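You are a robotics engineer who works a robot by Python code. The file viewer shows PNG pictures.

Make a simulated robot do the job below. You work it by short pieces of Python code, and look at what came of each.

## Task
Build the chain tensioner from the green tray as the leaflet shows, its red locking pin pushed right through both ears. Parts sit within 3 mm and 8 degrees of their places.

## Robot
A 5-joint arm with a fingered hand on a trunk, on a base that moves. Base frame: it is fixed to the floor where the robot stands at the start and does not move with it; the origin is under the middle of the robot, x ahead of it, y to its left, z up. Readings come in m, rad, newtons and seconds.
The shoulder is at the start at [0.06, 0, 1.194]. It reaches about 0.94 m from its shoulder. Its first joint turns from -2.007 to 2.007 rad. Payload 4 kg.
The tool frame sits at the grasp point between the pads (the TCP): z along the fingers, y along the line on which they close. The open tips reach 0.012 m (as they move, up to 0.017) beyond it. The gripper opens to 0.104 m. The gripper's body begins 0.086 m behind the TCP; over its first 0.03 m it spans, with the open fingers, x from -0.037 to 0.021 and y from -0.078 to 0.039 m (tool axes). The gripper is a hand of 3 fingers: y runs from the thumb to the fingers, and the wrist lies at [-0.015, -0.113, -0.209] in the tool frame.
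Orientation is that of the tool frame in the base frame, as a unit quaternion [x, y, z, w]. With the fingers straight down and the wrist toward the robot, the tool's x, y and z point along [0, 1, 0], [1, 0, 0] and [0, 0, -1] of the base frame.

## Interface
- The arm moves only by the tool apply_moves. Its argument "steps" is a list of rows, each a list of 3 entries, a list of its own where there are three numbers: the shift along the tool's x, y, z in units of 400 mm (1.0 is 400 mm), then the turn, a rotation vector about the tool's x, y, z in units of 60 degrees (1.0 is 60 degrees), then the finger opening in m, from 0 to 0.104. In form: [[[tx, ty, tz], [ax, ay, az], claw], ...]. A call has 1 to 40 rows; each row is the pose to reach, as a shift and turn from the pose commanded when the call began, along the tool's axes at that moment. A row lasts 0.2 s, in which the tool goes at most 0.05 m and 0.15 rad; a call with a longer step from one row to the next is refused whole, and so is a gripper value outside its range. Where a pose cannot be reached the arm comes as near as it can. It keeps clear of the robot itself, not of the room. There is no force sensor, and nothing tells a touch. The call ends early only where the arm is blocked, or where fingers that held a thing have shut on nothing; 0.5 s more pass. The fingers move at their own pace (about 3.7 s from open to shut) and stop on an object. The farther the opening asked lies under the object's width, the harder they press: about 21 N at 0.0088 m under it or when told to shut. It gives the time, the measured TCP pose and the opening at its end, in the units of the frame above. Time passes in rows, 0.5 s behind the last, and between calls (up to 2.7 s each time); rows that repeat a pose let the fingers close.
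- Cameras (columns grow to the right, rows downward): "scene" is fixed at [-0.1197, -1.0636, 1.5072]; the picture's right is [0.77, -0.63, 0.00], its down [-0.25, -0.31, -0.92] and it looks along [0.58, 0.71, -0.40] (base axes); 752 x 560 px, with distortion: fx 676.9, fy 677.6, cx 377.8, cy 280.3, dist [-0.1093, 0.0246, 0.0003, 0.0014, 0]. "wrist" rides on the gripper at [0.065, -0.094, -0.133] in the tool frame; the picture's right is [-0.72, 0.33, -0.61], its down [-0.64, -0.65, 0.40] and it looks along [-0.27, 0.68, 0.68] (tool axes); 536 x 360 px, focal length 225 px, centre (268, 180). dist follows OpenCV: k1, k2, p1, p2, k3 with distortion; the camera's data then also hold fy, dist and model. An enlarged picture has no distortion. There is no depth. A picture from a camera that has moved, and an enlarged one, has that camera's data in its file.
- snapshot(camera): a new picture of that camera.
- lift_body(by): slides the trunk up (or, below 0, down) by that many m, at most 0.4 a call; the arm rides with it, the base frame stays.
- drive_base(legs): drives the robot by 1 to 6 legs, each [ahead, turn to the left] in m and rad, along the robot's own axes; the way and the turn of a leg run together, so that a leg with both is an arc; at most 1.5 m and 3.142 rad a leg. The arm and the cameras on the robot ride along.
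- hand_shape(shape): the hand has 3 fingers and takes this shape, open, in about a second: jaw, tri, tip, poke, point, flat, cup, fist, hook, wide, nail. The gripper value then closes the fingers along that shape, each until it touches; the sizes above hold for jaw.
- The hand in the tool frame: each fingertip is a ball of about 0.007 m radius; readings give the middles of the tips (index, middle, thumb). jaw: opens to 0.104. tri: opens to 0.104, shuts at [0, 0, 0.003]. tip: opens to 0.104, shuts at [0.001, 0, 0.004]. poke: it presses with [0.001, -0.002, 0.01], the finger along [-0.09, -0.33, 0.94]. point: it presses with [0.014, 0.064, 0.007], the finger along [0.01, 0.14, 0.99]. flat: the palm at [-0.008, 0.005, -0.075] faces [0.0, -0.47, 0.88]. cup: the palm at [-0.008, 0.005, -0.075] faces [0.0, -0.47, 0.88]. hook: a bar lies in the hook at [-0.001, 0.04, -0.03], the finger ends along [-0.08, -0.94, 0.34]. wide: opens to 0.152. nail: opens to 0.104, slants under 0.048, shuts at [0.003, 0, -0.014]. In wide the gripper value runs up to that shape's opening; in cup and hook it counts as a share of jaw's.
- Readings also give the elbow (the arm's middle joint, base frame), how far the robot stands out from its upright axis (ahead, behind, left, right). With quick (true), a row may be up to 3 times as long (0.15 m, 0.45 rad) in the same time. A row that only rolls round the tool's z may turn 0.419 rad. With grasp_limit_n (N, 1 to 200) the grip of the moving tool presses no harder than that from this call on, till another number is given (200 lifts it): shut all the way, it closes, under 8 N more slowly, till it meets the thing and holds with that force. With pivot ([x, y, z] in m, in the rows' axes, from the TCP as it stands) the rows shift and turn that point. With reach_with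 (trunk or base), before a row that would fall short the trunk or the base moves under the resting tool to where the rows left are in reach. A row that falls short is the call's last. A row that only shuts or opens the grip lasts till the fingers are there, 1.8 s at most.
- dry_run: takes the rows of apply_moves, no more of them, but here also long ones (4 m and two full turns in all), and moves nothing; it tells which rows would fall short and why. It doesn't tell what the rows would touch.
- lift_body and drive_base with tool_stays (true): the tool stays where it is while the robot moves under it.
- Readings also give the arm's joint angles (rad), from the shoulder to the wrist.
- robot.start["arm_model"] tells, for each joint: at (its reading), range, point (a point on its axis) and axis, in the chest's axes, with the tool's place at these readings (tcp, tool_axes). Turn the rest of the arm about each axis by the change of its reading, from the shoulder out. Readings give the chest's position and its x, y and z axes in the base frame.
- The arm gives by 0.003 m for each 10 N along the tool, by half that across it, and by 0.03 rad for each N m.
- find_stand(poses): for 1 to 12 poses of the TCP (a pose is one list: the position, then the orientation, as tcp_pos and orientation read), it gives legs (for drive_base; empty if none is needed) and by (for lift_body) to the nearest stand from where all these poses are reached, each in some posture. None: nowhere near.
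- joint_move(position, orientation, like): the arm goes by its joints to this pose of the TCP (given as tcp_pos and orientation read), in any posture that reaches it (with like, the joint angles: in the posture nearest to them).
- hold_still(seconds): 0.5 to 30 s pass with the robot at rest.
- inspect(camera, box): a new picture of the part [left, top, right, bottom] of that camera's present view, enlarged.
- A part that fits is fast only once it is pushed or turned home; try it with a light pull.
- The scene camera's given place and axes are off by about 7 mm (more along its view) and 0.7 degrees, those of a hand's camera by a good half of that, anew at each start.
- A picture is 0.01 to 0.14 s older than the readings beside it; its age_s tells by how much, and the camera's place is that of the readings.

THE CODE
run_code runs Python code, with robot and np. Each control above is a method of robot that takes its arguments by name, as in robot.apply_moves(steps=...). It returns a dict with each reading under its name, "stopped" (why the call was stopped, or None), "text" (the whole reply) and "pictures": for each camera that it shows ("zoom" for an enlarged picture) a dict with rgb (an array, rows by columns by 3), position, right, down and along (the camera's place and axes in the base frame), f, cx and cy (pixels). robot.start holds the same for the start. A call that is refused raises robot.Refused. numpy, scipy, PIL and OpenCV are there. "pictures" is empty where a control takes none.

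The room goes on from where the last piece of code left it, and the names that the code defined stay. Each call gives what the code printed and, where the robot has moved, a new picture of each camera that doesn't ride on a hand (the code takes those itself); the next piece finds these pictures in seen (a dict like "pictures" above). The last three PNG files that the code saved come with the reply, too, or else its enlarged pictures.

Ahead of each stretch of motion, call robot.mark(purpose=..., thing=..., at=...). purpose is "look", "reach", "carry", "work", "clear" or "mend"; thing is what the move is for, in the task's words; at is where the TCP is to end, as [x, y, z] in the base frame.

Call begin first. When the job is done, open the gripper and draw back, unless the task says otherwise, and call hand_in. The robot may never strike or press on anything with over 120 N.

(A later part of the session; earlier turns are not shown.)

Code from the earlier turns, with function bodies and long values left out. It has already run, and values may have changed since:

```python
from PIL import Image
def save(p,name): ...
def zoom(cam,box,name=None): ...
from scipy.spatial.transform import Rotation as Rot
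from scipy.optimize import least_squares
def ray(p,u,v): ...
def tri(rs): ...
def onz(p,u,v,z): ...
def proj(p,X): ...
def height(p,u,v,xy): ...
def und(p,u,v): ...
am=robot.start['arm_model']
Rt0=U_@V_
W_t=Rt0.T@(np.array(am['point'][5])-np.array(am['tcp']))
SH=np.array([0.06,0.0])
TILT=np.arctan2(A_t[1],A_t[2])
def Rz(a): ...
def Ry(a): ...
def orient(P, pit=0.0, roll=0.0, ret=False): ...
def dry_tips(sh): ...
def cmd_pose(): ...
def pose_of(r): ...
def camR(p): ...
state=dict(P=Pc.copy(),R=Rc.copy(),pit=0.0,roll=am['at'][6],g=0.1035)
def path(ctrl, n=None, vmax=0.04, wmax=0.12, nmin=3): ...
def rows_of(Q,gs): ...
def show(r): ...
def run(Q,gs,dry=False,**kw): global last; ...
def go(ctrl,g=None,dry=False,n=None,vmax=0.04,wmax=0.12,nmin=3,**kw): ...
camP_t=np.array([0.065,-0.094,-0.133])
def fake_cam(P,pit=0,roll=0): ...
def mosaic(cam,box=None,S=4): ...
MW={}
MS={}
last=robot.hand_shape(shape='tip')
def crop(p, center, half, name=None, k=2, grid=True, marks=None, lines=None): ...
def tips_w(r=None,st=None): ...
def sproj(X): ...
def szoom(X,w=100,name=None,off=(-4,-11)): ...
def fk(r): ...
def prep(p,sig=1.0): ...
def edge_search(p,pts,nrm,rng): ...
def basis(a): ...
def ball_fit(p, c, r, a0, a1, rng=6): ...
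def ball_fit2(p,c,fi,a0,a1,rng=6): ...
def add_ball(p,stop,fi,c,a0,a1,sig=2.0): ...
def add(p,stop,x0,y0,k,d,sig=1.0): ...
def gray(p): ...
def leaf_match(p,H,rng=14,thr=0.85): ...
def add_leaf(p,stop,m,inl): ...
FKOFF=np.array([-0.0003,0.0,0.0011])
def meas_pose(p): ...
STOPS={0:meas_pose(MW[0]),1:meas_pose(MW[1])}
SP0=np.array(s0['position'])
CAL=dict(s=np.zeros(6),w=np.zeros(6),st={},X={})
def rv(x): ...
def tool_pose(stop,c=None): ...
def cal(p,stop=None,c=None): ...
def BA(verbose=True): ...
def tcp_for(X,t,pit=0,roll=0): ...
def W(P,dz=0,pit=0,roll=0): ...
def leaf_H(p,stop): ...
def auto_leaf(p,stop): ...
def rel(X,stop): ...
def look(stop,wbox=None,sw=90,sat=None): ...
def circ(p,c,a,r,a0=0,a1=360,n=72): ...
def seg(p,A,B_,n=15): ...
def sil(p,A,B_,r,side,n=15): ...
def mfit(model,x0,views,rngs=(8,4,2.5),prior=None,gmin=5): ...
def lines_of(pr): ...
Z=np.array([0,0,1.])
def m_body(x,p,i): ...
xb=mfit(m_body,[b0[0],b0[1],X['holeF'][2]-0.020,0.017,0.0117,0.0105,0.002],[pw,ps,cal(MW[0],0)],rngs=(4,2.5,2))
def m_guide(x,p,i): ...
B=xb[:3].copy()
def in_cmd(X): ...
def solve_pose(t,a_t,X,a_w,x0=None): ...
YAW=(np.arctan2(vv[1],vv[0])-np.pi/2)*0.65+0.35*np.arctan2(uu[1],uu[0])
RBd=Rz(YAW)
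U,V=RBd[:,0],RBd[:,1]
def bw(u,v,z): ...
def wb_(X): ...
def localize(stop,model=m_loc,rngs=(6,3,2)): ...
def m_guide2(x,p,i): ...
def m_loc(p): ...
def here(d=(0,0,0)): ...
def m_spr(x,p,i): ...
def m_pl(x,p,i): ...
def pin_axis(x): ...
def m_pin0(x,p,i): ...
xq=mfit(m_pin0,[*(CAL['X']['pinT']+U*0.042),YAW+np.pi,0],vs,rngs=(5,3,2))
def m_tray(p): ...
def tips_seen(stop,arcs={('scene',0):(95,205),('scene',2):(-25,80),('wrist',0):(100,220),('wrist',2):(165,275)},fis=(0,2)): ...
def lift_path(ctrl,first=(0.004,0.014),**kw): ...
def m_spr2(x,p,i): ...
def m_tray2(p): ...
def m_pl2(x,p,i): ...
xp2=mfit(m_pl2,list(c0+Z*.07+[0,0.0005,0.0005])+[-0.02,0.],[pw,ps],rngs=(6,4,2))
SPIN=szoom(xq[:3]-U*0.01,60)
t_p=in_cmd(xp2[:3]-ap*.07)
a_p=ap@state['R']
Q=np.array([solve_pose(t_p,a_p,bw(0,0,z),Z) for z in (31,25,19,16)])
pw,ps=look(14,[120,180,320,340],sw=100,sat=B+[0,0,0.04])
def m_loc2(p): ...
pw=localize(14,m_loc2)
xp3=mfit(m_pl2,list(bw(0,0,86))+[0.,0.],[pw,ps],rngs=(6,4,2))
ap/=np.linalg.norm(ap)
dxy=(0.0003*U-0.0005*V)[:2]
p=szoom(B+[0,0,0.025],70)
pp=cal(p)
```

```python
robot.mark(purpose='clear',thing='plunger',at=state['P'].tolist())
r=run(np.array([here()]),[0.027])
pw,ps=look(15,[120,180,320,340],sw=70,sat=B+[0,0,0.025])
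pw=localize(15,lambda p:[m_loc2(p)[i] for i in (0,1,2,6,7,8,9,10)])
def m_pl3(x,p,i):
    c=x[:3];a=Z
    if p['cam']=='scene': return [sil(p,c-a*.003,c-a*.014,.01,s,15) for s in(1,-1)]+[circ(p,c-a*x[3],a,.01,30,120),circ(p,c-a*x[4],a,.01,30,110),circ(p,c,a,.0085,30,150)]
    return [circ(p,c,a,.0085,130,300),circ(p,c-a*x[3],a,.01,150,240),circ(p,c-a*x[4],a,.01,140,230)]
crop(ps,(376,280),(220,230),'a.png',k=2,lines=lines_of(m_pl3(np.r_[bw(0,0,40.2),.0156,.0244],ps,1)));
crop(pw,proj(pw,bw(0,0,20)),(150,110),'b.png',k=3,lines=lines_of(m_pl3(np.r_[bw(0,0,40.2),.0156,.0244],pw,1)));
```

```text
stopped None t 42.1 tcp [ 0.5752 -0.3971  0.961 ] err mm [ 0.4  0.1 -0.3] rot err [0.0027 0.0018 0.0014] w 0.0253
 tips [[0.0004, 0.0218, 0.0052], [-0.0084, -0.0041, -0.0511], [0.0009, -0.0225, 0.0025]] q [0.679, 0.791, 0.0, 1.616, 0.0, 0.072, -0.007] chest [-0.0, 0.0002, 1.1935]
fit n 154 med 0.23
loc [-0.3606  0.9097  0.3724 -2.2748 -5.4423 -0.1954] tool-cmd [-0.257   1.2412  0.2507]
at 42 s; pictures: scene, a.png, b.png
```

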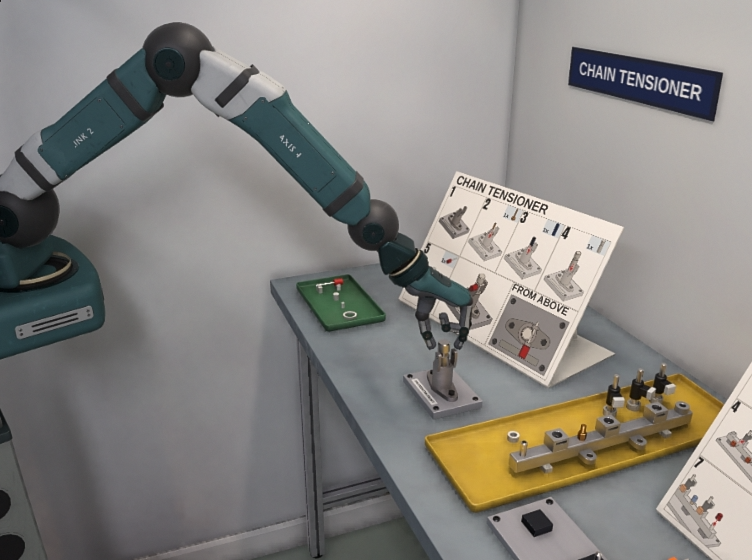

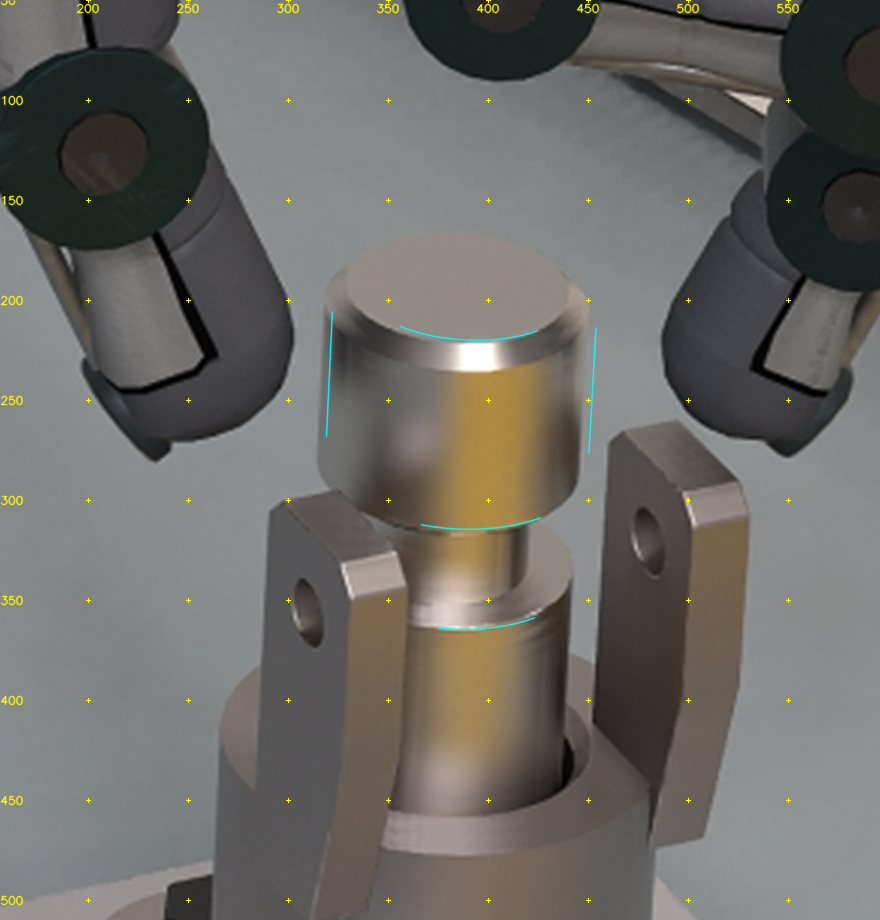

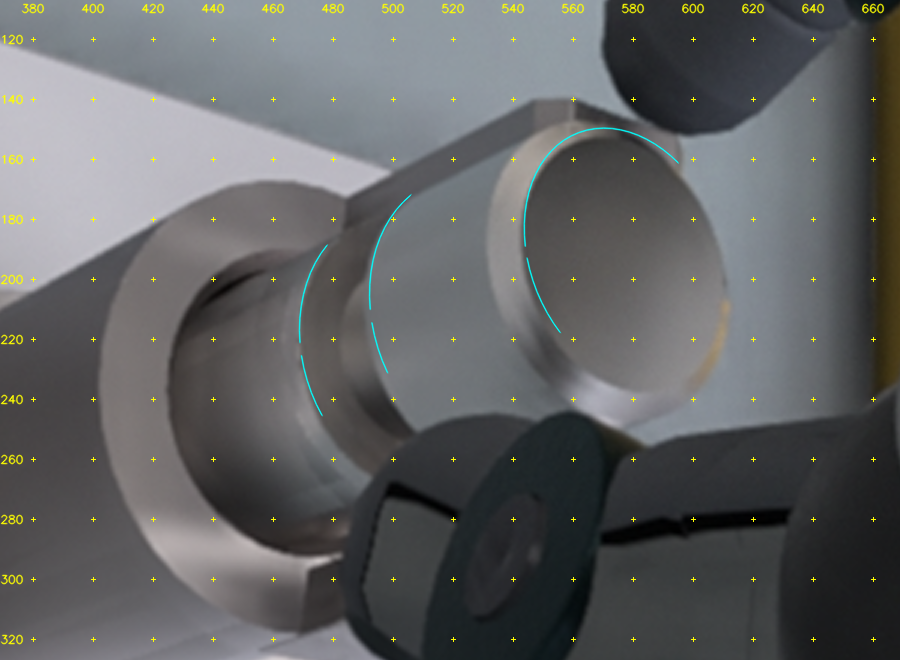

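```python
vsp=[cal(SPIN),cal(MW[1],1),cal(MW[2],2),cal(MW[7],7),cal(MW[12],12)]
def m_pin1(x,p,i):
    c=x[:3];a=pin_axis(x)
    if p['cam']=='scene': return [sil(p,c+a*.004,c+a*.028,.002,1,15),sil(p,c-a*.002,c-a*.018,.007,1,15),sil(p,c-a*.0145,c-a*.018,.007,-1,6),circ(p,c-a*.019,a,.007,-60,80),circ(p,c-a*.001,a,.007,110,240)]
    return [sil(p,c+a*.006,c+a*.030,.002,s,15) for s in(1,-1)]+[sil(p,c-a*.002,c-a*.018,.007,s,12) for s in(1,-1)]+[circ(p,c-a*.019,a,.007,-90,20)]
xq=mfit(m_pin1,xq+[0,0,0.0003,0,0.01],vsp,rngs=(4,3,2));print(xq,np.degrees(xq[3:]))
def pf(s,v,z): return xq[:3]+RBd@np.array([s,v,z])*1e-3
def fp(X): return (np.asarray(X)-xq[:3])@RBd*1e3
def S_(x,y): return ray(vsp[0],76+x/2,80+y/2)
def W2(x,y): return ray(vsp[2],340+x/2,430+y/2)
for n,a,b in [('cheek top rear',(909,428),(558,113)),('cheek top front',(826,442),(500,141)),('foot front',(831,577),(473,206)),('foot rear',(912,563),(527,180)),('block top rear',(910,475),(546,139))]:
    X,e=tri([S_(*a),W2(*b)]);print(n,fp(X).round(1),round(e[0]*2e3,2))
def box_lines(p,s0_,s1,v0,v1,z0,z1):
    L=[]
    for z in(z0,z1): L.append(proj(p,[pf(s0_,v0,z),pf(s1,v0,z),pf(s1,v1,z),pf(s0_,v1,z),pf(s0_,v0,z)]))
    for s in(s0_,s1):
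        for v in(v0,v1): L.append(proj(p,[pf(s,v,z0),pf(s,v,z1)]))
    return L
for i,j,h,k in [(0,0,(170,110),3.4),(1,2,(110,80),5),(2,4,(110,80),5)]:
    p=vsp[j];crop(p,proj(p,pf(0,0,-3)),h,'abc'[i]+'.png',k=k,grid=False,lines=lines_of(m_pin1(xq,p,0))+box_lines(p,2,10,-11,-8,-7,-2.5)+box_lines(p,2,10,8,11,-7,-2.5))
ms=cal(MS[0]);print('tray far rim',fp(onz(ms,1100,772,0.8743)),'wall',fp(onz(ms,1260,2250,0.0)))
```

```text
fit n 247 med 0.3
[0.6729 0.0492 0.8802 2.8471 0.0013] [163.1277   0.0759]
cheek top rear [11.7 -9.7 -2.5] 0.14
cheek top front [ 3.9 -9.8 -2.5] 0.23
foot front [  4.2  -9.7 -15.7] 0.18
foot rear [ 11.8  -9.8 -15.7] 0.02
block top rear [11.6 -9.9 -7. ] 0.31
tray far rim [-11.3483  41.9404  -5.9328] wall [  82.507   157.4762 -880.2328]
at 42 s; pictures: a.png, b.png, c.png
```

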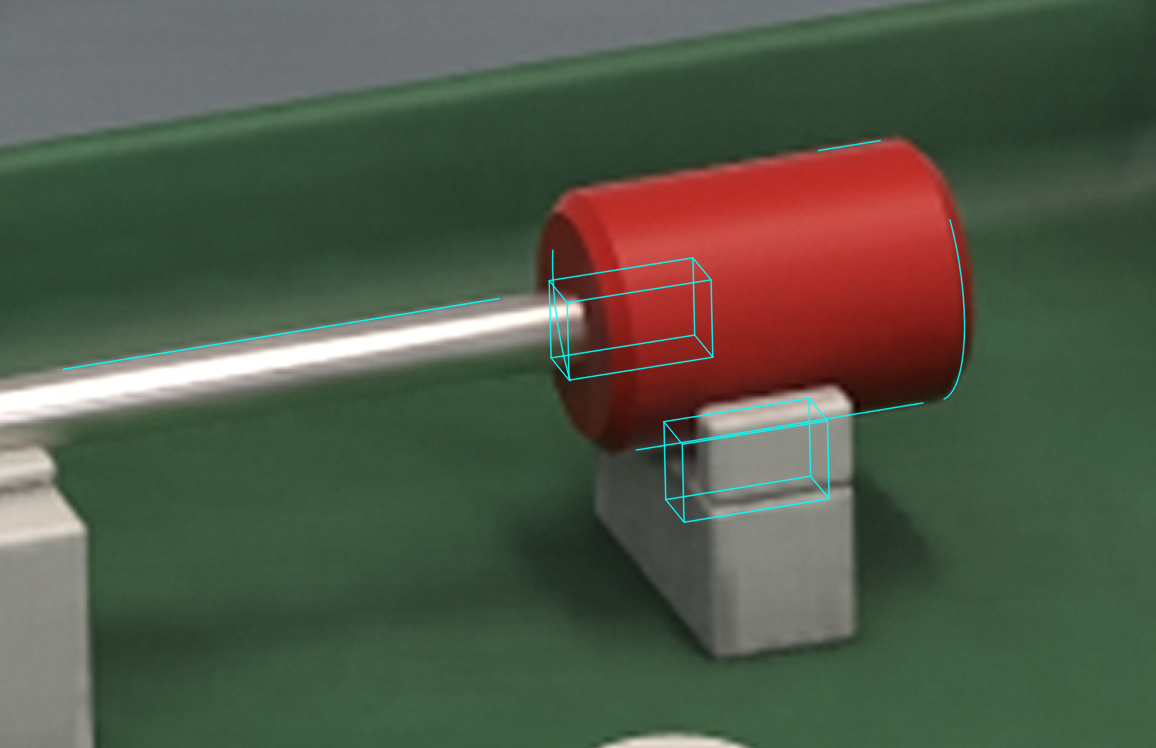

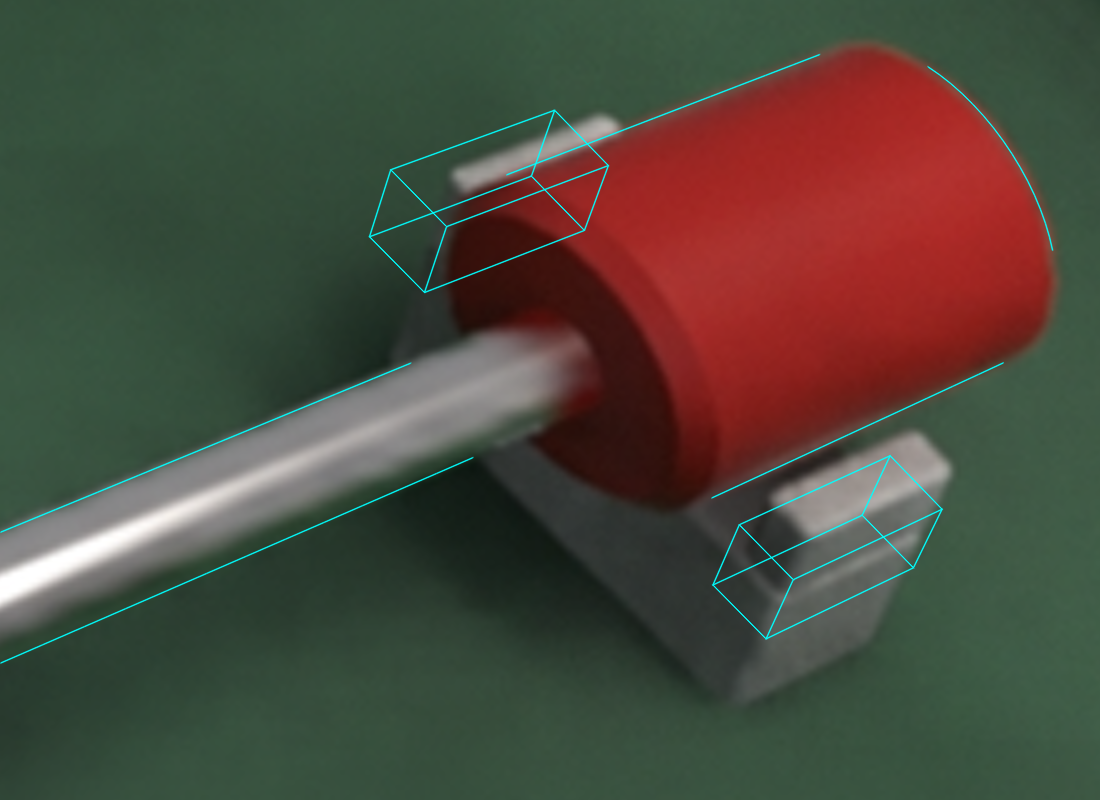

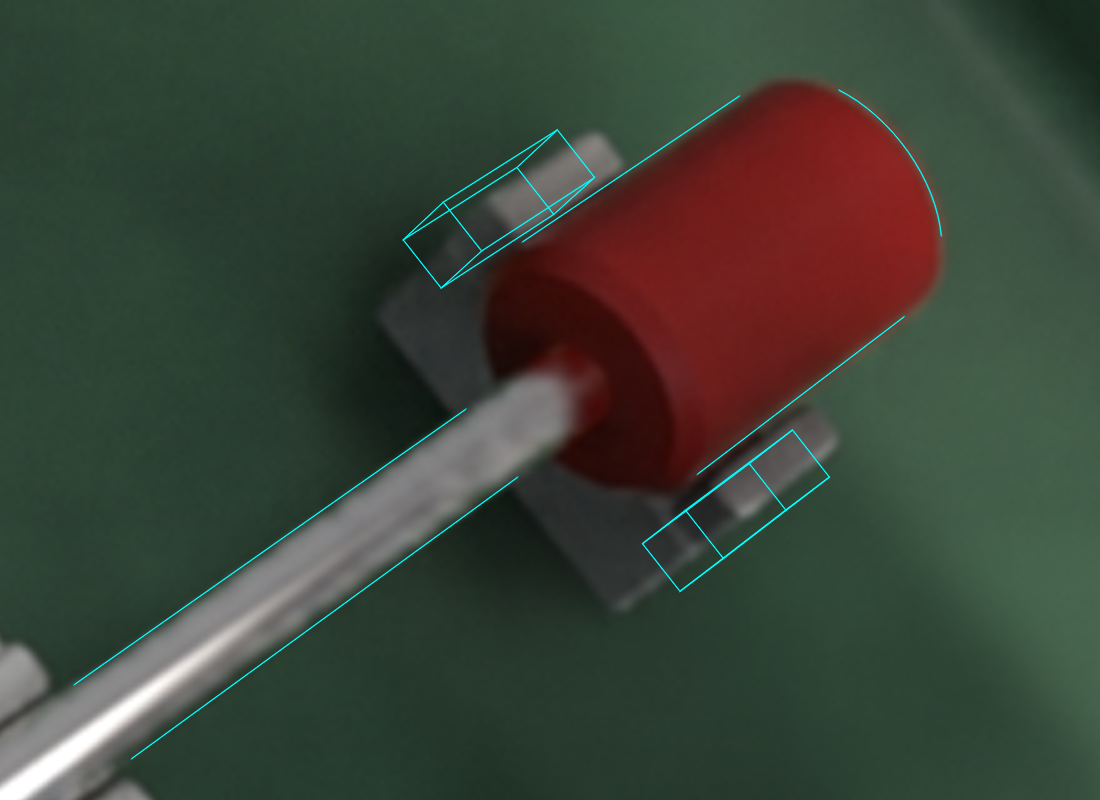

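```python
def tf(X): return np.asarray(X)@RBd
print('pin',tf(pf(16,0,0)),'hole',tf(bw(-17,-9.3,20.2)))
ms=cal(MS[0]);print('edge',[tf(onz(ms,u*3,v*3,0.860)) for u,v in[(260,259),(440,561),(594,818)]])
SH0=SH.copy()
c_t=np.array([0.2,26.5,1.3]);c_t/=np.linalg.norm(c_t)  # thumb -> index when pinching
def plan(su,sv,psi=0,delta=0):
    global SH
    SH=(RBd@[su,sv,0])[:2]
    cw=RBd@np.array([np.sin(delta)*np.cos(psi),np.cos(delta)*np.cos(psi),-np.sin(psi)])
    x1=solve_pose(np.array([0.0006,0.0,0.003]),c_t,pf(16,0,1.5),cw,x0=[*pf(16,0,0),-0.1,-0.5])
    R1=orient(x1[:3],x1[3],x1[4]);d=R1.T@(-U);t=R1.T@(pf(0,0,0)-x1[:3])
    x2=solve_pose(t,d,bw(-17,-9.3,20.2),U,x0=[*bw(-33,-9,20),1.0,1.5])
    R2=orient(x2[:3],x2[3],x2[4]);w1=x1[:3]+R1@W_t;w2=x2[:3]+R2@W_t;sh=np.r_[SH,1.194]
    o=dict(x1=x1,x2=x2,d=d,t=t,R1=R1,R2=R2,az1=np.degrees(orient(x1[:3],x1[3],x1[4],True)[1]-YAW),az2=np.degrees(orient(x2[:3],x2[3],x2[4],True)[1]-YAW),r1=np.linalg.norm(w1-sh),r2=np.linalg.norm(w2-sh),SH=SH.copy())
    SH=SH0.copy();return o
for sv in(-0.22,-0.28,-0.33,-0.38):
    for de in(0,5):
        o=plan(0.195,sv,0,np.radians(de));print(sv,de,'az',round(o['az1'],1),round(o['az2'],1),'reach',round(o['r1'],3),round(o['r2'],3),'d',o['d'],'beta',np.degrees(np.arcsin(o['d'][2])).round(1),o['x1'][3:],o['x2'][3:],o['SH'])
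# finger joints in the tool frame from the side view at stop 1
p=cal(MS[1],1);P,R=tool_pose(1)
def on_tx(p,P,R,u,v,x):
    o,d=ray(p,u,v);o=R.T@(o-P);d=R.T@d;return (o+d*(x-o[0])/d[0])*1e3
for n,u,v,x in[('iDIP',543,311,-.006),('iPIP',563,192,-.003),('tIP',246,319,-.008),('tMCP',198,152,0),('mPIP',560,248,-.02),('mDIP',422,255,-.018),('mMCP',545,15,-.018)]: print(n,on_tx(p,P,R,u,v,x).round(0))
rb=zoom('scene',[0,160,300,560],'a.png')
```

```text
pin [0.6432 0.2488 0.8802] hole [ 0.6503 -0.2135  0.9418]
edge [array([0.5087, 0.3613, 0.86  ]), array([ 0.5046, -0.2461,  0.86  ]), array([ 0.5033, -0.5176,  0.86  ])]
-0.22 0 az 48.4 -4.3 reach 0.489 0.586 d [ 0.6772  0.031  -0.7351] beta -47.3 [-0.382  -1.0339] [1.2524 0.8749] [ 0.12   -0.2684]
-0.22 5 az 48.0 -4.5 reach 0.499 0.571 d [ 0.7779 -0.0625 -0.6253] beta -38.7 [-0.2848 -0.8912] [1.2146 1.0797] [ 0.12   -0.2684]
-0.28 0 az 51.4 3.3 reach 0.539 0.567 d [ 0.7512  0.0267 -0.6595] beta -41.3 [-0.3137 -0.9373] [1.1827 1.1293] [ 0.102  -0.3256]
-0.28 5 az 51.0 3.3 reach 0.549 0.555 d [ 0.8271 -0.0661 -0.5581] beta -33.9 [-0.2361 -0.8046] [1.1537 1.3076] [ 0.102  -0.3256]
-0.33 0 az 53.7 9.7 reach 0.582 0.562 d [ 0.7942  0.0238 -0.6072] beta -37.4 [-0.2725 -0.8706] [1.1436 1.3121] [ 0.087  -0.3733]
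-0.33 5 az 53.3 9.9 reach 0.592 0.551 d [ 0.8567 -0.0687 -0.5111] beta -30.7 [-0.2059 -0.7432] [1.1197 1.4775] [ 0.087  -0.3733]
-0.38 0 az 55.7 16.0 reach 0.626 0.566 d [ 0.8265  0.0214 -0.5625] beta -34.2 [-0.2406 -0.8131] [1.1169 1.4751] [ 0.072 -0.421]
-0.38 5 az 55.4 16.3 reach 0.635 0.556 d [ 0.8795 -0.0708 -0.4706] beta -28.1 [-0.1821 -0.6892] [1.0969 1.6319] [ 0.072 -0.421]
iDIP [ -6.  32. -11.]
iPIP [ -3.  37. -36.]
tIP [ -8. -33. -18.]
tMCP [  0. -40. -53.]
mPIP [-20.  32. -30.]
mDIP [-18.   3. -32.]
mMCP [-18.  30. -81.]
at 42 s; pictures: a.png
```

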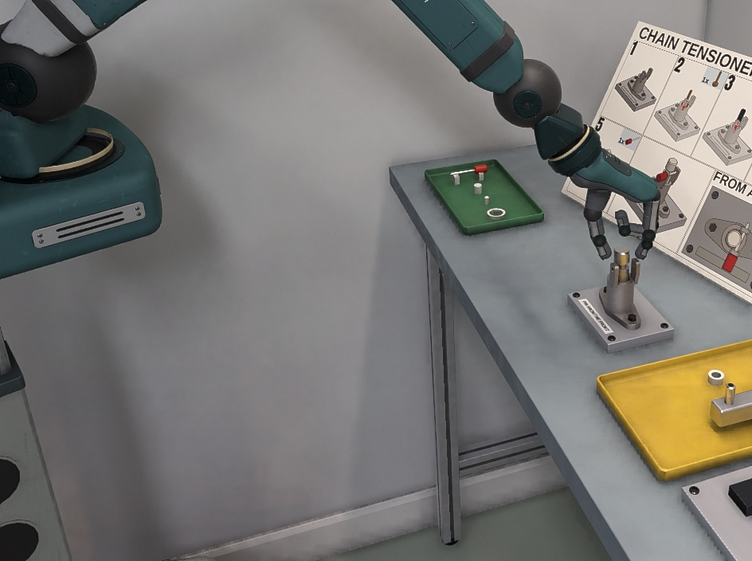

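```python
print(last['stands out'])
HAND=[((.7,11,3.7),(1,20,-11),6.8),((-6,20,-11),(8,20,-11),7),((1,20,-11),(4,27,-36),7.5),((-3,27,-36),(11,27,-36),8),((4,27,-36),(8,28,-82),8.5),
((.5,-13,2.5),(0,-22,-17),8),((-7,-22,-17),(7,-22,-17),8),((0,-22,-17),(0,-36,-52),10),((0,-36,-62),(0,-35,-95),17),
((-18,30,-81),(-13,28,-31),8.5),((-13,28,-31),(-11,0,-36),8),((-11,0,-36),(-9,-3,-52),7),
((-15,25,-90),(-25,-45,-135),18),((8,25,-90),(0,-45,-135),18),((-15,-55,-135),(-15,-113,-209),45),((65,-94,-133),(60,-105,-150),22)]
HP=np.concatenate([np.linspace(a,b,20) for a,b,r in HAND])*1e-3;HR=np.repeat([r for a,b,r in HAND],20)*1e-3
def d_box(Xs,lo,hi): return np.linalg.norm(np.maximum(np.maximum(np.array(lo)-Xs,Xs-np.array(hi)),0),axis=1)
def d_cyl(Xs,r,z0,z1): return np.hypot(np.maximum(np.hypot(Xs[:,0],Xs[:,1])-r,0),np.maximum(np.maximum(z0-Xs[:,2],Xs[:,2]-z1),0))
def clear_body(P,R):
    Xs=wb_(P+HP@R.T);o={}
    for n,dd in dict(pl=d_cyl(Xs,10,0,40.2),barrel=d_cyl(Xs,17,-48,0),ear=d_box(Xs,(-17,-16.2,-5),(-12,-2.2,27.2))).items():
        dd=dd-HR*1e3;o[n]=(round(dd.min(),1),int(dd.argmin()//20))
    return o
def sight(P,R,X,C):
    Xs=P+HP@R.T;d=(C-X)/np.linalg.norm(C-X);t=np.clip((Xs-X)@d,0,None);dd=np.linalg.norm(Xs-X-np.outer(t,d),axis=1)-HR
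    dd=dd[:-40] if np.linalg.norm(C-P)<0.3 else dd
    return round(dd.min()*1e3,1)
LFX=np.array([v for n,v in CAL['X'].items() if n[0]=='L']);Lc=LFX.mean(0);Ln=np.linalg.svd(LFX-Lc)[2][2];Ln*=np.sign(Ln[2])
for sv,de in[(-0.30,3),(-0.36,3),(-0.42,3)]:
    o=plan(0.195,sv,0,np.radians(de));P,R=o['x2'][:3],o['R2'];print(sv,'beta',np.degrees(np.arcsin(o['d'][2])).round(1),o['r1'],clear_body(P,R),'leaflet',((P+HP@R.T-Lc)@Ln-HR).min().round(3))
    for back in(0.06,0.046,0.03,0.013):
        Pp_=P-U*back;tip=bw(25,-9.3,20.2)-U*back;C=Pp_+R@(camP_t+CAL['w'][:3])
        print('  back',back,'scene tip/mid/holeF/holeB',[sight(Pp_,R,X,SP0) for X in(tip,tip-U*.025,bw(-17,-9.3,20.2),bw(12,-9.3,20.2))],'wrist',[sight(Pp_,R,X,C) for X in(tip,tip-U*.04)],'cam',wb_(C).round())
o=plan(0.195,-0.36,0,np.radians(3))
poses=[list(o['x1'][:3])+list(Rot.from_matrix(o['R1']).as_quat()),list(o['x2'][:3])+list(Rot.from_matrix(o['R2']).as_quat())]
print(robot.find_stand(poses=[[float(v) for v in p] for p in poses])['text'])
print(robot.find_stand(poses=[[float(v) for v in poses[0]]])['text'])
hd=np.radians(-64);Tb=np.r_[o['SH'],0]-Rz(hd)@[0.06,0,0];print('base',Tb,tf(Tb))
for x,R in((o['x1'],o['R1']),(o['x2'],o['R2'])):
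    Pl=Rz(hd).T@(x[:3]-Tb);go([(0.55,0.0,1.1,0,0),(Pl[0]+0.25,Pl[1],1.1,x[3],x[4]),(*Pl,x[3],x[4])],dry=True,vmax=0.05,wmax=0.15)
Image.fromarray(MW[0]['rgb'][1000:]).resize((1072,220)).save('a.png')
```

```text
[0.617, 0.286, 0.326, 0.439]
-0.3 beta -35.3 0.5621966829463155 {'pl': (np.float64(-0.8), 6), 'barrel': (np.float64(17.0), 1), 'ear': (np.float64(6.5), 5)} leaflet 0.124
  back 0.06 scene tip/mid/holeF/holeB [np.float64(-0.3), np.float64(-2.4), np.float64(-14.3), np.float64(-10.9)] wrist [np.float64(38.9), np.float64(11.0)] cam [ 49.  16. 136.]
  back 0.046 scene tip/mid/holeF/holeB [np.float64(-0.1), np.float64(-3.0), np.float64(-1.5), np.float64(-12.5)] wrist [np.float64(38.9), np.float64(11.0)] cam [ 63.  16. 136.]
  back 0.03 scene tip/mid/holeF/holeB [np.float64(0.2), np.float64(-3.6), np.float64(2.8), np.float64(-11.1)] wrist [np.float64(38.9), np.float64(11.0)] cam [ 79.  16. 136.]
  back 0.013 scene tip/mid/holeF/holeB [np.float64(0.5), np.float64(-4.2), np.float64(-7.7), np.float64(0.5)] wrist [np.float64(38.9), np.float64(11.0)] cam [ 96.  16. 136.]
-0.36 beta -31.5 0.6140403487778521 {'pl': (np.float64(-0.2), 6), 'barrel': (np.float64(19.3), 0), 'ear': (np.float64(6.6), 5)} leaflet 0.129
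  back 0.06 scene tip/mid/holeF/holeB [np.float64(-8.3), np.float64(-0.5), np.float64(-9.1), np.float64(-5.9)] wrist [np.float64(40.4), np.float64(11.3)] cam [ 44.  20. 141.]
  back 0.046 scene tip/mid/holeF/holeB [np.float64(-7.4), np.float64(-0.6), np.float64(-7.8), np.float64(-14.0)] wrist [np.float64(40.4), np.float64(11.3)] cam [ 58.  20. 141.]
  back 0.03 scene tip/mid/holeF/holeB [np.float64(-7.6), np.float64(-1.2), np.float64(-3.8), np.float64(-8.8)] wrist [np.float64(40.4), np.float64(11.3)] cam [ 74.  20. 141.]
  back 0.013 scene tip/mid/holeF/holeB [np.float64(-6.9), np.float64(-1.9), np.float64(-5.4), np.float64(-6.9)] wrist [np.float64(40.4), np.float64(11.3)] cam [ 91.  20. 141.]
-0.42 beta -28.5 0.6667983448328706 {'pl': (np.float64(0.5), 6), 'barrel': (np.float64(19.8), 0), 'ear': (np.float64(6.7), 5)} leaflet 0.134
  back 0.06 scene tip/mid/holeF/holeB [np.float64(-5.5), np.float64(-5.3), np.float64(-5.6), np.float64(-0.3)] wrist [np.float64(41.6), np.float64(11.5)] cam [ 40.  24. 144.]
  back 0.046 scene tip/mid/holeF/holeB [np.float64(-5.3), np.float64(-4.9), np.float64(-6.5), np.float64(-7.5)] wrist [np.float64(41.6), np.float64(11.5)] cam [ 54.  24. 144.]
  back 0.03 scene tip/mid/holeF/holeB [np.float64(-5.0), np.float64(-4.6), np.float64(-7.3), np.float64(-6.7)] wrist [np.float64(41.6), np.float64(11.5)] cam [ 70.  24. 144.]
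  back 0.013 scene tip/mid/holeF/holeB [np.float64(-4.5), np.float64(-4.1), np.float64(-3.5), np.float64(-4.5)] wrist [np.float64(41.6), np.float64(11.5)] cam [ 87.  24. 144.]
legs: None
by: None
legs: [[0.0, -1.107], [0.3354, 0.0], [0.0, 1.107]]
by: 0.0
base [ 0.0517 -0.348   0.    ] [ 0.1537 -0.3164  0.    ]
33 every row is in reach
fingertips at the last pose, as now bent (base frame): [[-0.087, 0.76, 0.881], [-0.084, 0.725, 0.932], [-0.057, 0.729, 0.881]]
24 every row is in reach
fingertips at the last pose, as now bent (base frame): [[0.267, 0.406, 0.93], [0.29, 0.417, 0.987], [0.244, 0.432, 0.956]]
at 42 s; pictures: scene, a.png
```

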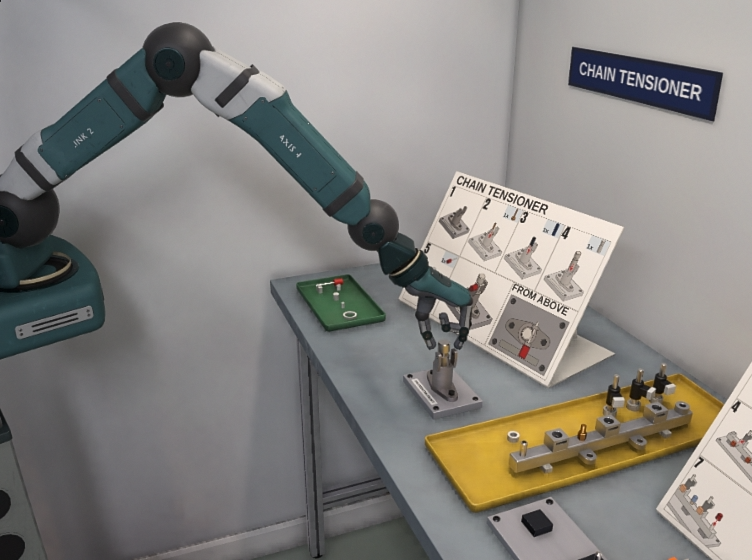

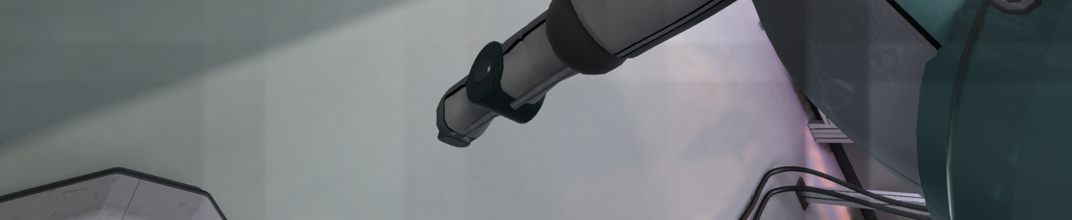

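```python
p=cal(MW[0],0)
for z in(0.15,0.2,0.25,0.3,0.35): print(z,[onz(p,u,v,z)[:2].round(3).tolist() for u,v in[(0,1395),(238,1336),(420,1384),(455,1440)]])
crop(MS[0],(900,2200),(600,250),'a.png',k=1)
sl=zoom('scene',[0,300,330,560],'b.png')
print('skirting',[tf(onz(ms,u,v,0.0)).round(3) for u,v in[(800,2450),(980,2390),(1150,2345),(1500,2235)]])
crop(MW[0],(1800,1280),(340,160),'c.png',k=1.5,grid=False);
```

```text
0.15 [[0.271, -0.085], [0.202, -0.202], [0.068, -0.279], [0.007, -0.278]]
0.2 [[0.27, -0.091], [0.204, -0.203], [0.076, -0.277], [0.017, -0.276]]
0.25 [[0.269, -0.097], [0.206, -0.205], [0.083, -0.275], [0.027, -0.274]]
0.3 [[0.268, -0.104], [0.208, -0.206], [0.091, -0.273], [0.038, -0.272]]
0.35 [[0.267, -0.11], [0.21, -0.208], [0.099, -0.271], [0.048, -0.271]]
skirting [array([0.466, 0.366, 0.   ]), array([0.555, 0.37 , 0.   ]), array([ 0.639,  0.367, -0.   ]), array([0.825, 0.372, 0.   ])]
at 42 s; pictures: a.png, b.png, c.png
```

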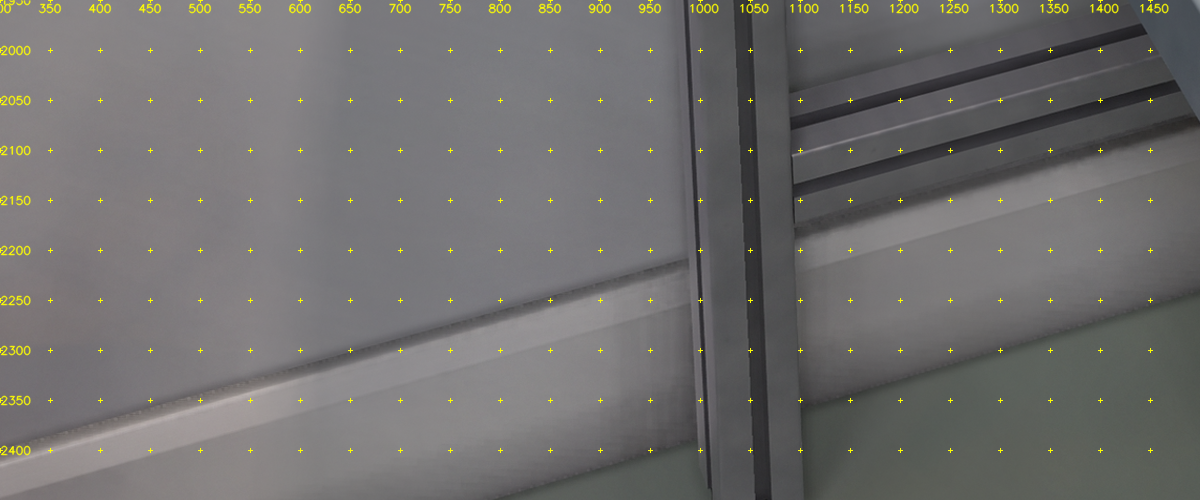

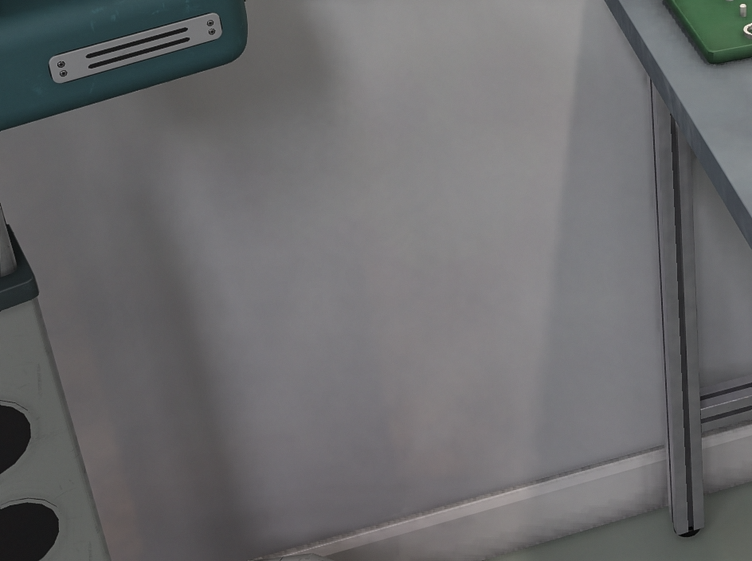

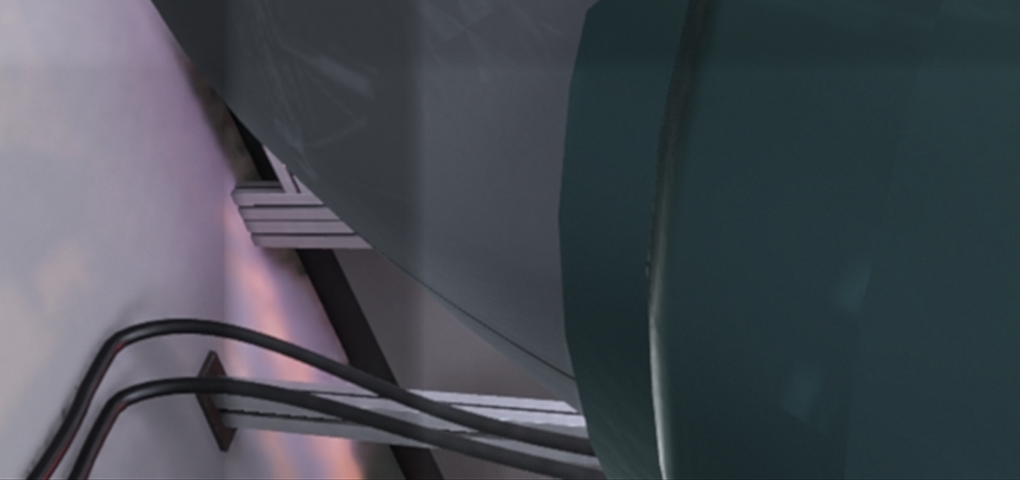

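```python
Tb=RBd@[0.185,-0.31,0];hd=np.radians(-63);ch=np.arctan2(Tb[1],Tb[0]);turn=2*(hd-ch);L=np.linalg.norm(Tb)*(turn/2)/np.sin(turn/2)
legs=[[0.0,float(hd-turn)],[float(L),float(turn)]];print(Tb,legs)
shn=tf(Tb+Rz(hd)@[0.06,0,0]);o=plan(shn[0],shn[1],0,np.radians(2));print(o['x1'],o['x2'],o['az1'],o['r1'],np.degrees(np.arcsin(o['d'][2])),clear_body(o['x2'][:3],o['R2']))
ctrl=[here([0,0,0.06]),(0.575,-0.33,1.03,0.3,-0.6),(0.585,-0.22,1.02,TILT,-1.3)]
Q=path(ctrl,wmax=0.135);print(Q[:6]);run(Q,[0.027]*len(Q),dry=True)
robot.mark(purpose='reach',thing='red locking pin',at=[float(v) for v in o['x1'][:3]])
r=run(Q,[0.027]*len(Q))
assert r['stopped'] is None
r=robot.drive_base(legs=legs,tool_stays=True);last=r;print(r['text'])
```

```text
[ 0.0835 -0.3512  0.    ] [[0.0, -1.575392077713568], [0.3644339319723863, 0.47583464895714034]]
[ 0.6872  0.0446  0.8846 -0.205  -0.7412] [ 0.5413 -0.3967  0.9454  1.0885  1.5062] 56.38626029801231 0.5915143091009373 -30.57860413361039 {'pl': (np.float64(0.6), 6), 'barrel': (np.float64(19.1), 0), 'ear': (np.float64(6.9), 5)}
[[ 0.5748 -0.3971  0.9682 -0.0187 -0.0081]
 [ 0.5748 -0.3949  0.9888 -0.0084 -0.0272]
 [ 0.5748 -0.3852  1.0132  0.0379 -0.1133]
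 [ 0.5749 -0.3729  1.0231  0.0963 -0.2217]
 [ 0.5749 -0.3606  1.026   0.1542 -0.3293]
 [ 0.5753 -0.3475  1.0268  0.2102 -0.4354]]
16 every row is in reach
fingertips at the last pose, as now bent (base frame): [[0.593, -0.209, 1.003], [0.608, -0.202, 1.063], [0.574, -0.236, 1.031]]
stopped None t 45.7 tcp [ 0.5853 -0.2208  1.0188] err mm [ 0.3 -0.8 -1.2] rot err [-0.0001 -0.0034  0.003 ] w 0.0251
 tips [[0.0004, 0.0218, 0.0052], [-0.0093, -0.0034, -0.0464], [-0.0001, -0.0214, 0.0032]] q [0.346, 0.798, 0.0, 1.314, 0.0, 1.028, -1.304] chest [0.0001, 0.0002, 1.1935]
clock: 66.4
tcp_pos: [0.586, -0.221, 1.0174]
orientation: [0.284, 0.905, -0.302, -0.095]
gripper_width: 0.0251
shape: tip
fingertips: [[0.0004, 0.0218, 0.0052], [-0.0093, -0.0034, -0.0464], [-0.0001, -0.0214, 0.0032]]
joint angles: [-1.484, 0.674, 0.0, 1.538, 0.0, 0.929, -0.578]
elbow: [0.3346, -0.3142, 1.4356]
trunk travel left (down, up): [-0.707, 0.283]
robot x, y, heading: [0.0863, -0.3468, -1.1]
stands out: [0.286, 0.286, 0.594, 0.326]
chest position: [0.083, -0.351, 1.1939]
chest axes: [[0.4524, -0.8918, -0.0001], [0.8918, 0.4524, -0.0003], [0.0003, 0.0, 1.0]]
at 66 s; pictures: scene
```

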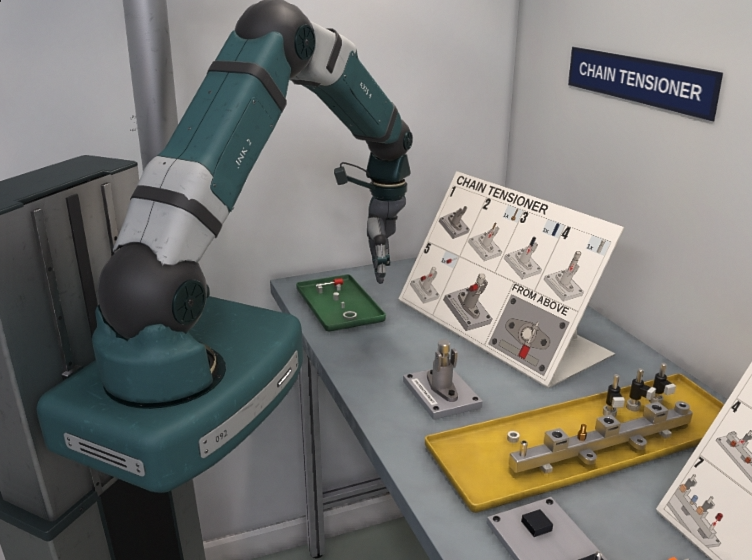

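```python
def fk(r):
    q=np.array(r['joint angles'])-np.array(am['at']);P=np.array(am['tcp']);R=Rt0.copy()
    for i in [6,5,3,1,0]:
        ax=np.array(am['axis'][i]);M=Rot.from_rotvec(ax/np.linalg.norm(ax)*q[i]).as_matrix();c=np.array(am['point'][i])
        P=c+M@(P-c);R=M@R
    C=Rot.from_matrix(np.array(r['chest axes']).T).as_matrix()
    return C@P+np.array(r['chest position']),C@R
SH=(np.array(last['chest position'])+0.06*np.array(last['chest axes'][0]))[:2];SH0=SH.copy();print(SH,tf(np.r_[SH,0]))
Pc2,Rc2=cmd_pose();print('cmd change',(Pc2-state['P'])*1e3,Rot.from_matrix(Rc2@state['R'].T).as_rotvec())
so=least_squares(lambda x:Rot.from_matrix(orient(Pc2,*x).T@Rc2).as_rotvec(),[TILT,-0.58]);print(so.x,so.fun)
state.update(P=Pc2,R=Rc2,pit=so.x[0],roll=so.x[1])
print('fk',(fk(last)[0]+FKOFF-Pc2)*1e3,Rot.from_matrix(fk(last)[1]@Rc2.T).as_rotvec())
MW[16]=mosaic('wrist');STOPS[16]=meas_pose(MW[16]);MS[16]=szoom(state['P']+[0,0,0.02],90)
pw,ps=cal(MW[16],16),cal(MS[16],16)
allX=np.array(list(CAL['X'].values()))
crop(pw,(1072,720),(1072,720),'a.png',k=0.55,grid=False,marks=proj(pw,allX))
crop(ps,(376,280),(200,250),'b.png',k=1.6,marks=proj(ps,tips_w()));
```

```text
[ 0.1101 -0.4045] [ 0.2264 -0.3528  0.    ]
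cmd change [ 0.3099  0.1353 -0.7285] [ 0.0006 -0.0014  0.0042]
[ 0.6443 -0.5765] [-0.  0. -0.]
fk [-0.0405 -0.4025 -0.155 ] [-0.0005  0.0012  0.0006]
at 66 s; pictures: scene, a.png, b.png
```

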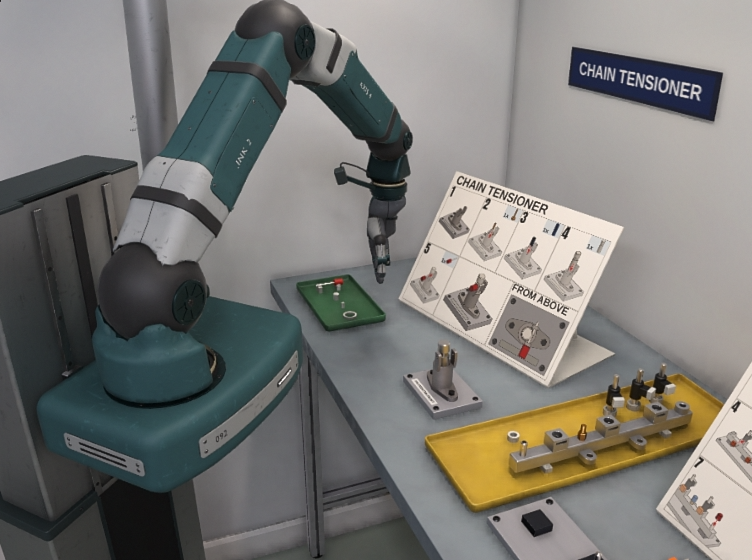

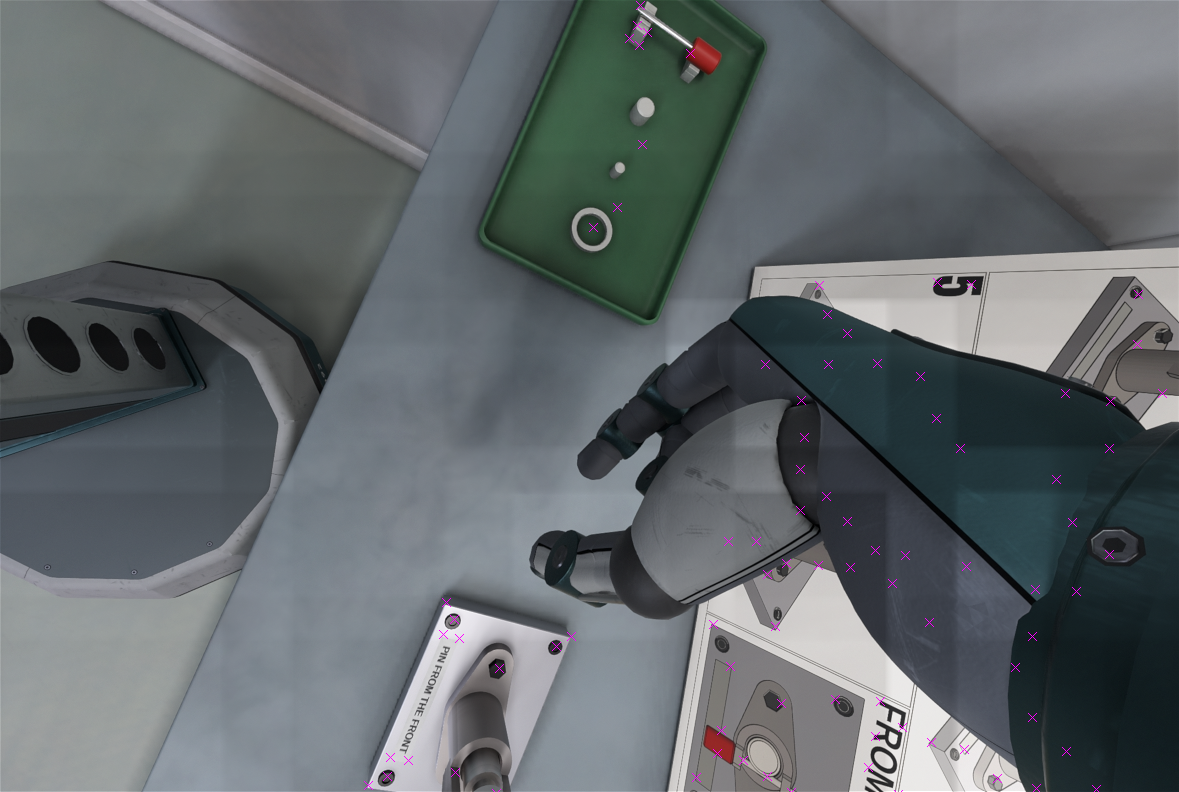

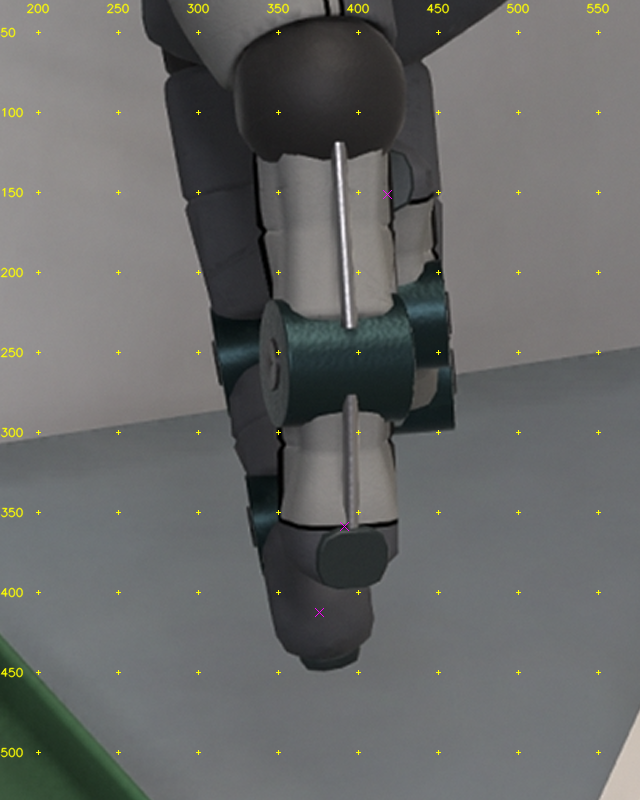

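```python
crop(pw,(850,1260),(200,180),'a.png',k=3)
crop(pw,(1180,235),(160,235),'b.png',k=2.4)
crop(MW[12],(740,860),(110,90),'c.png',k=4);
```

```text
at 66 s; pictures: a.png, b.png, c.png
```

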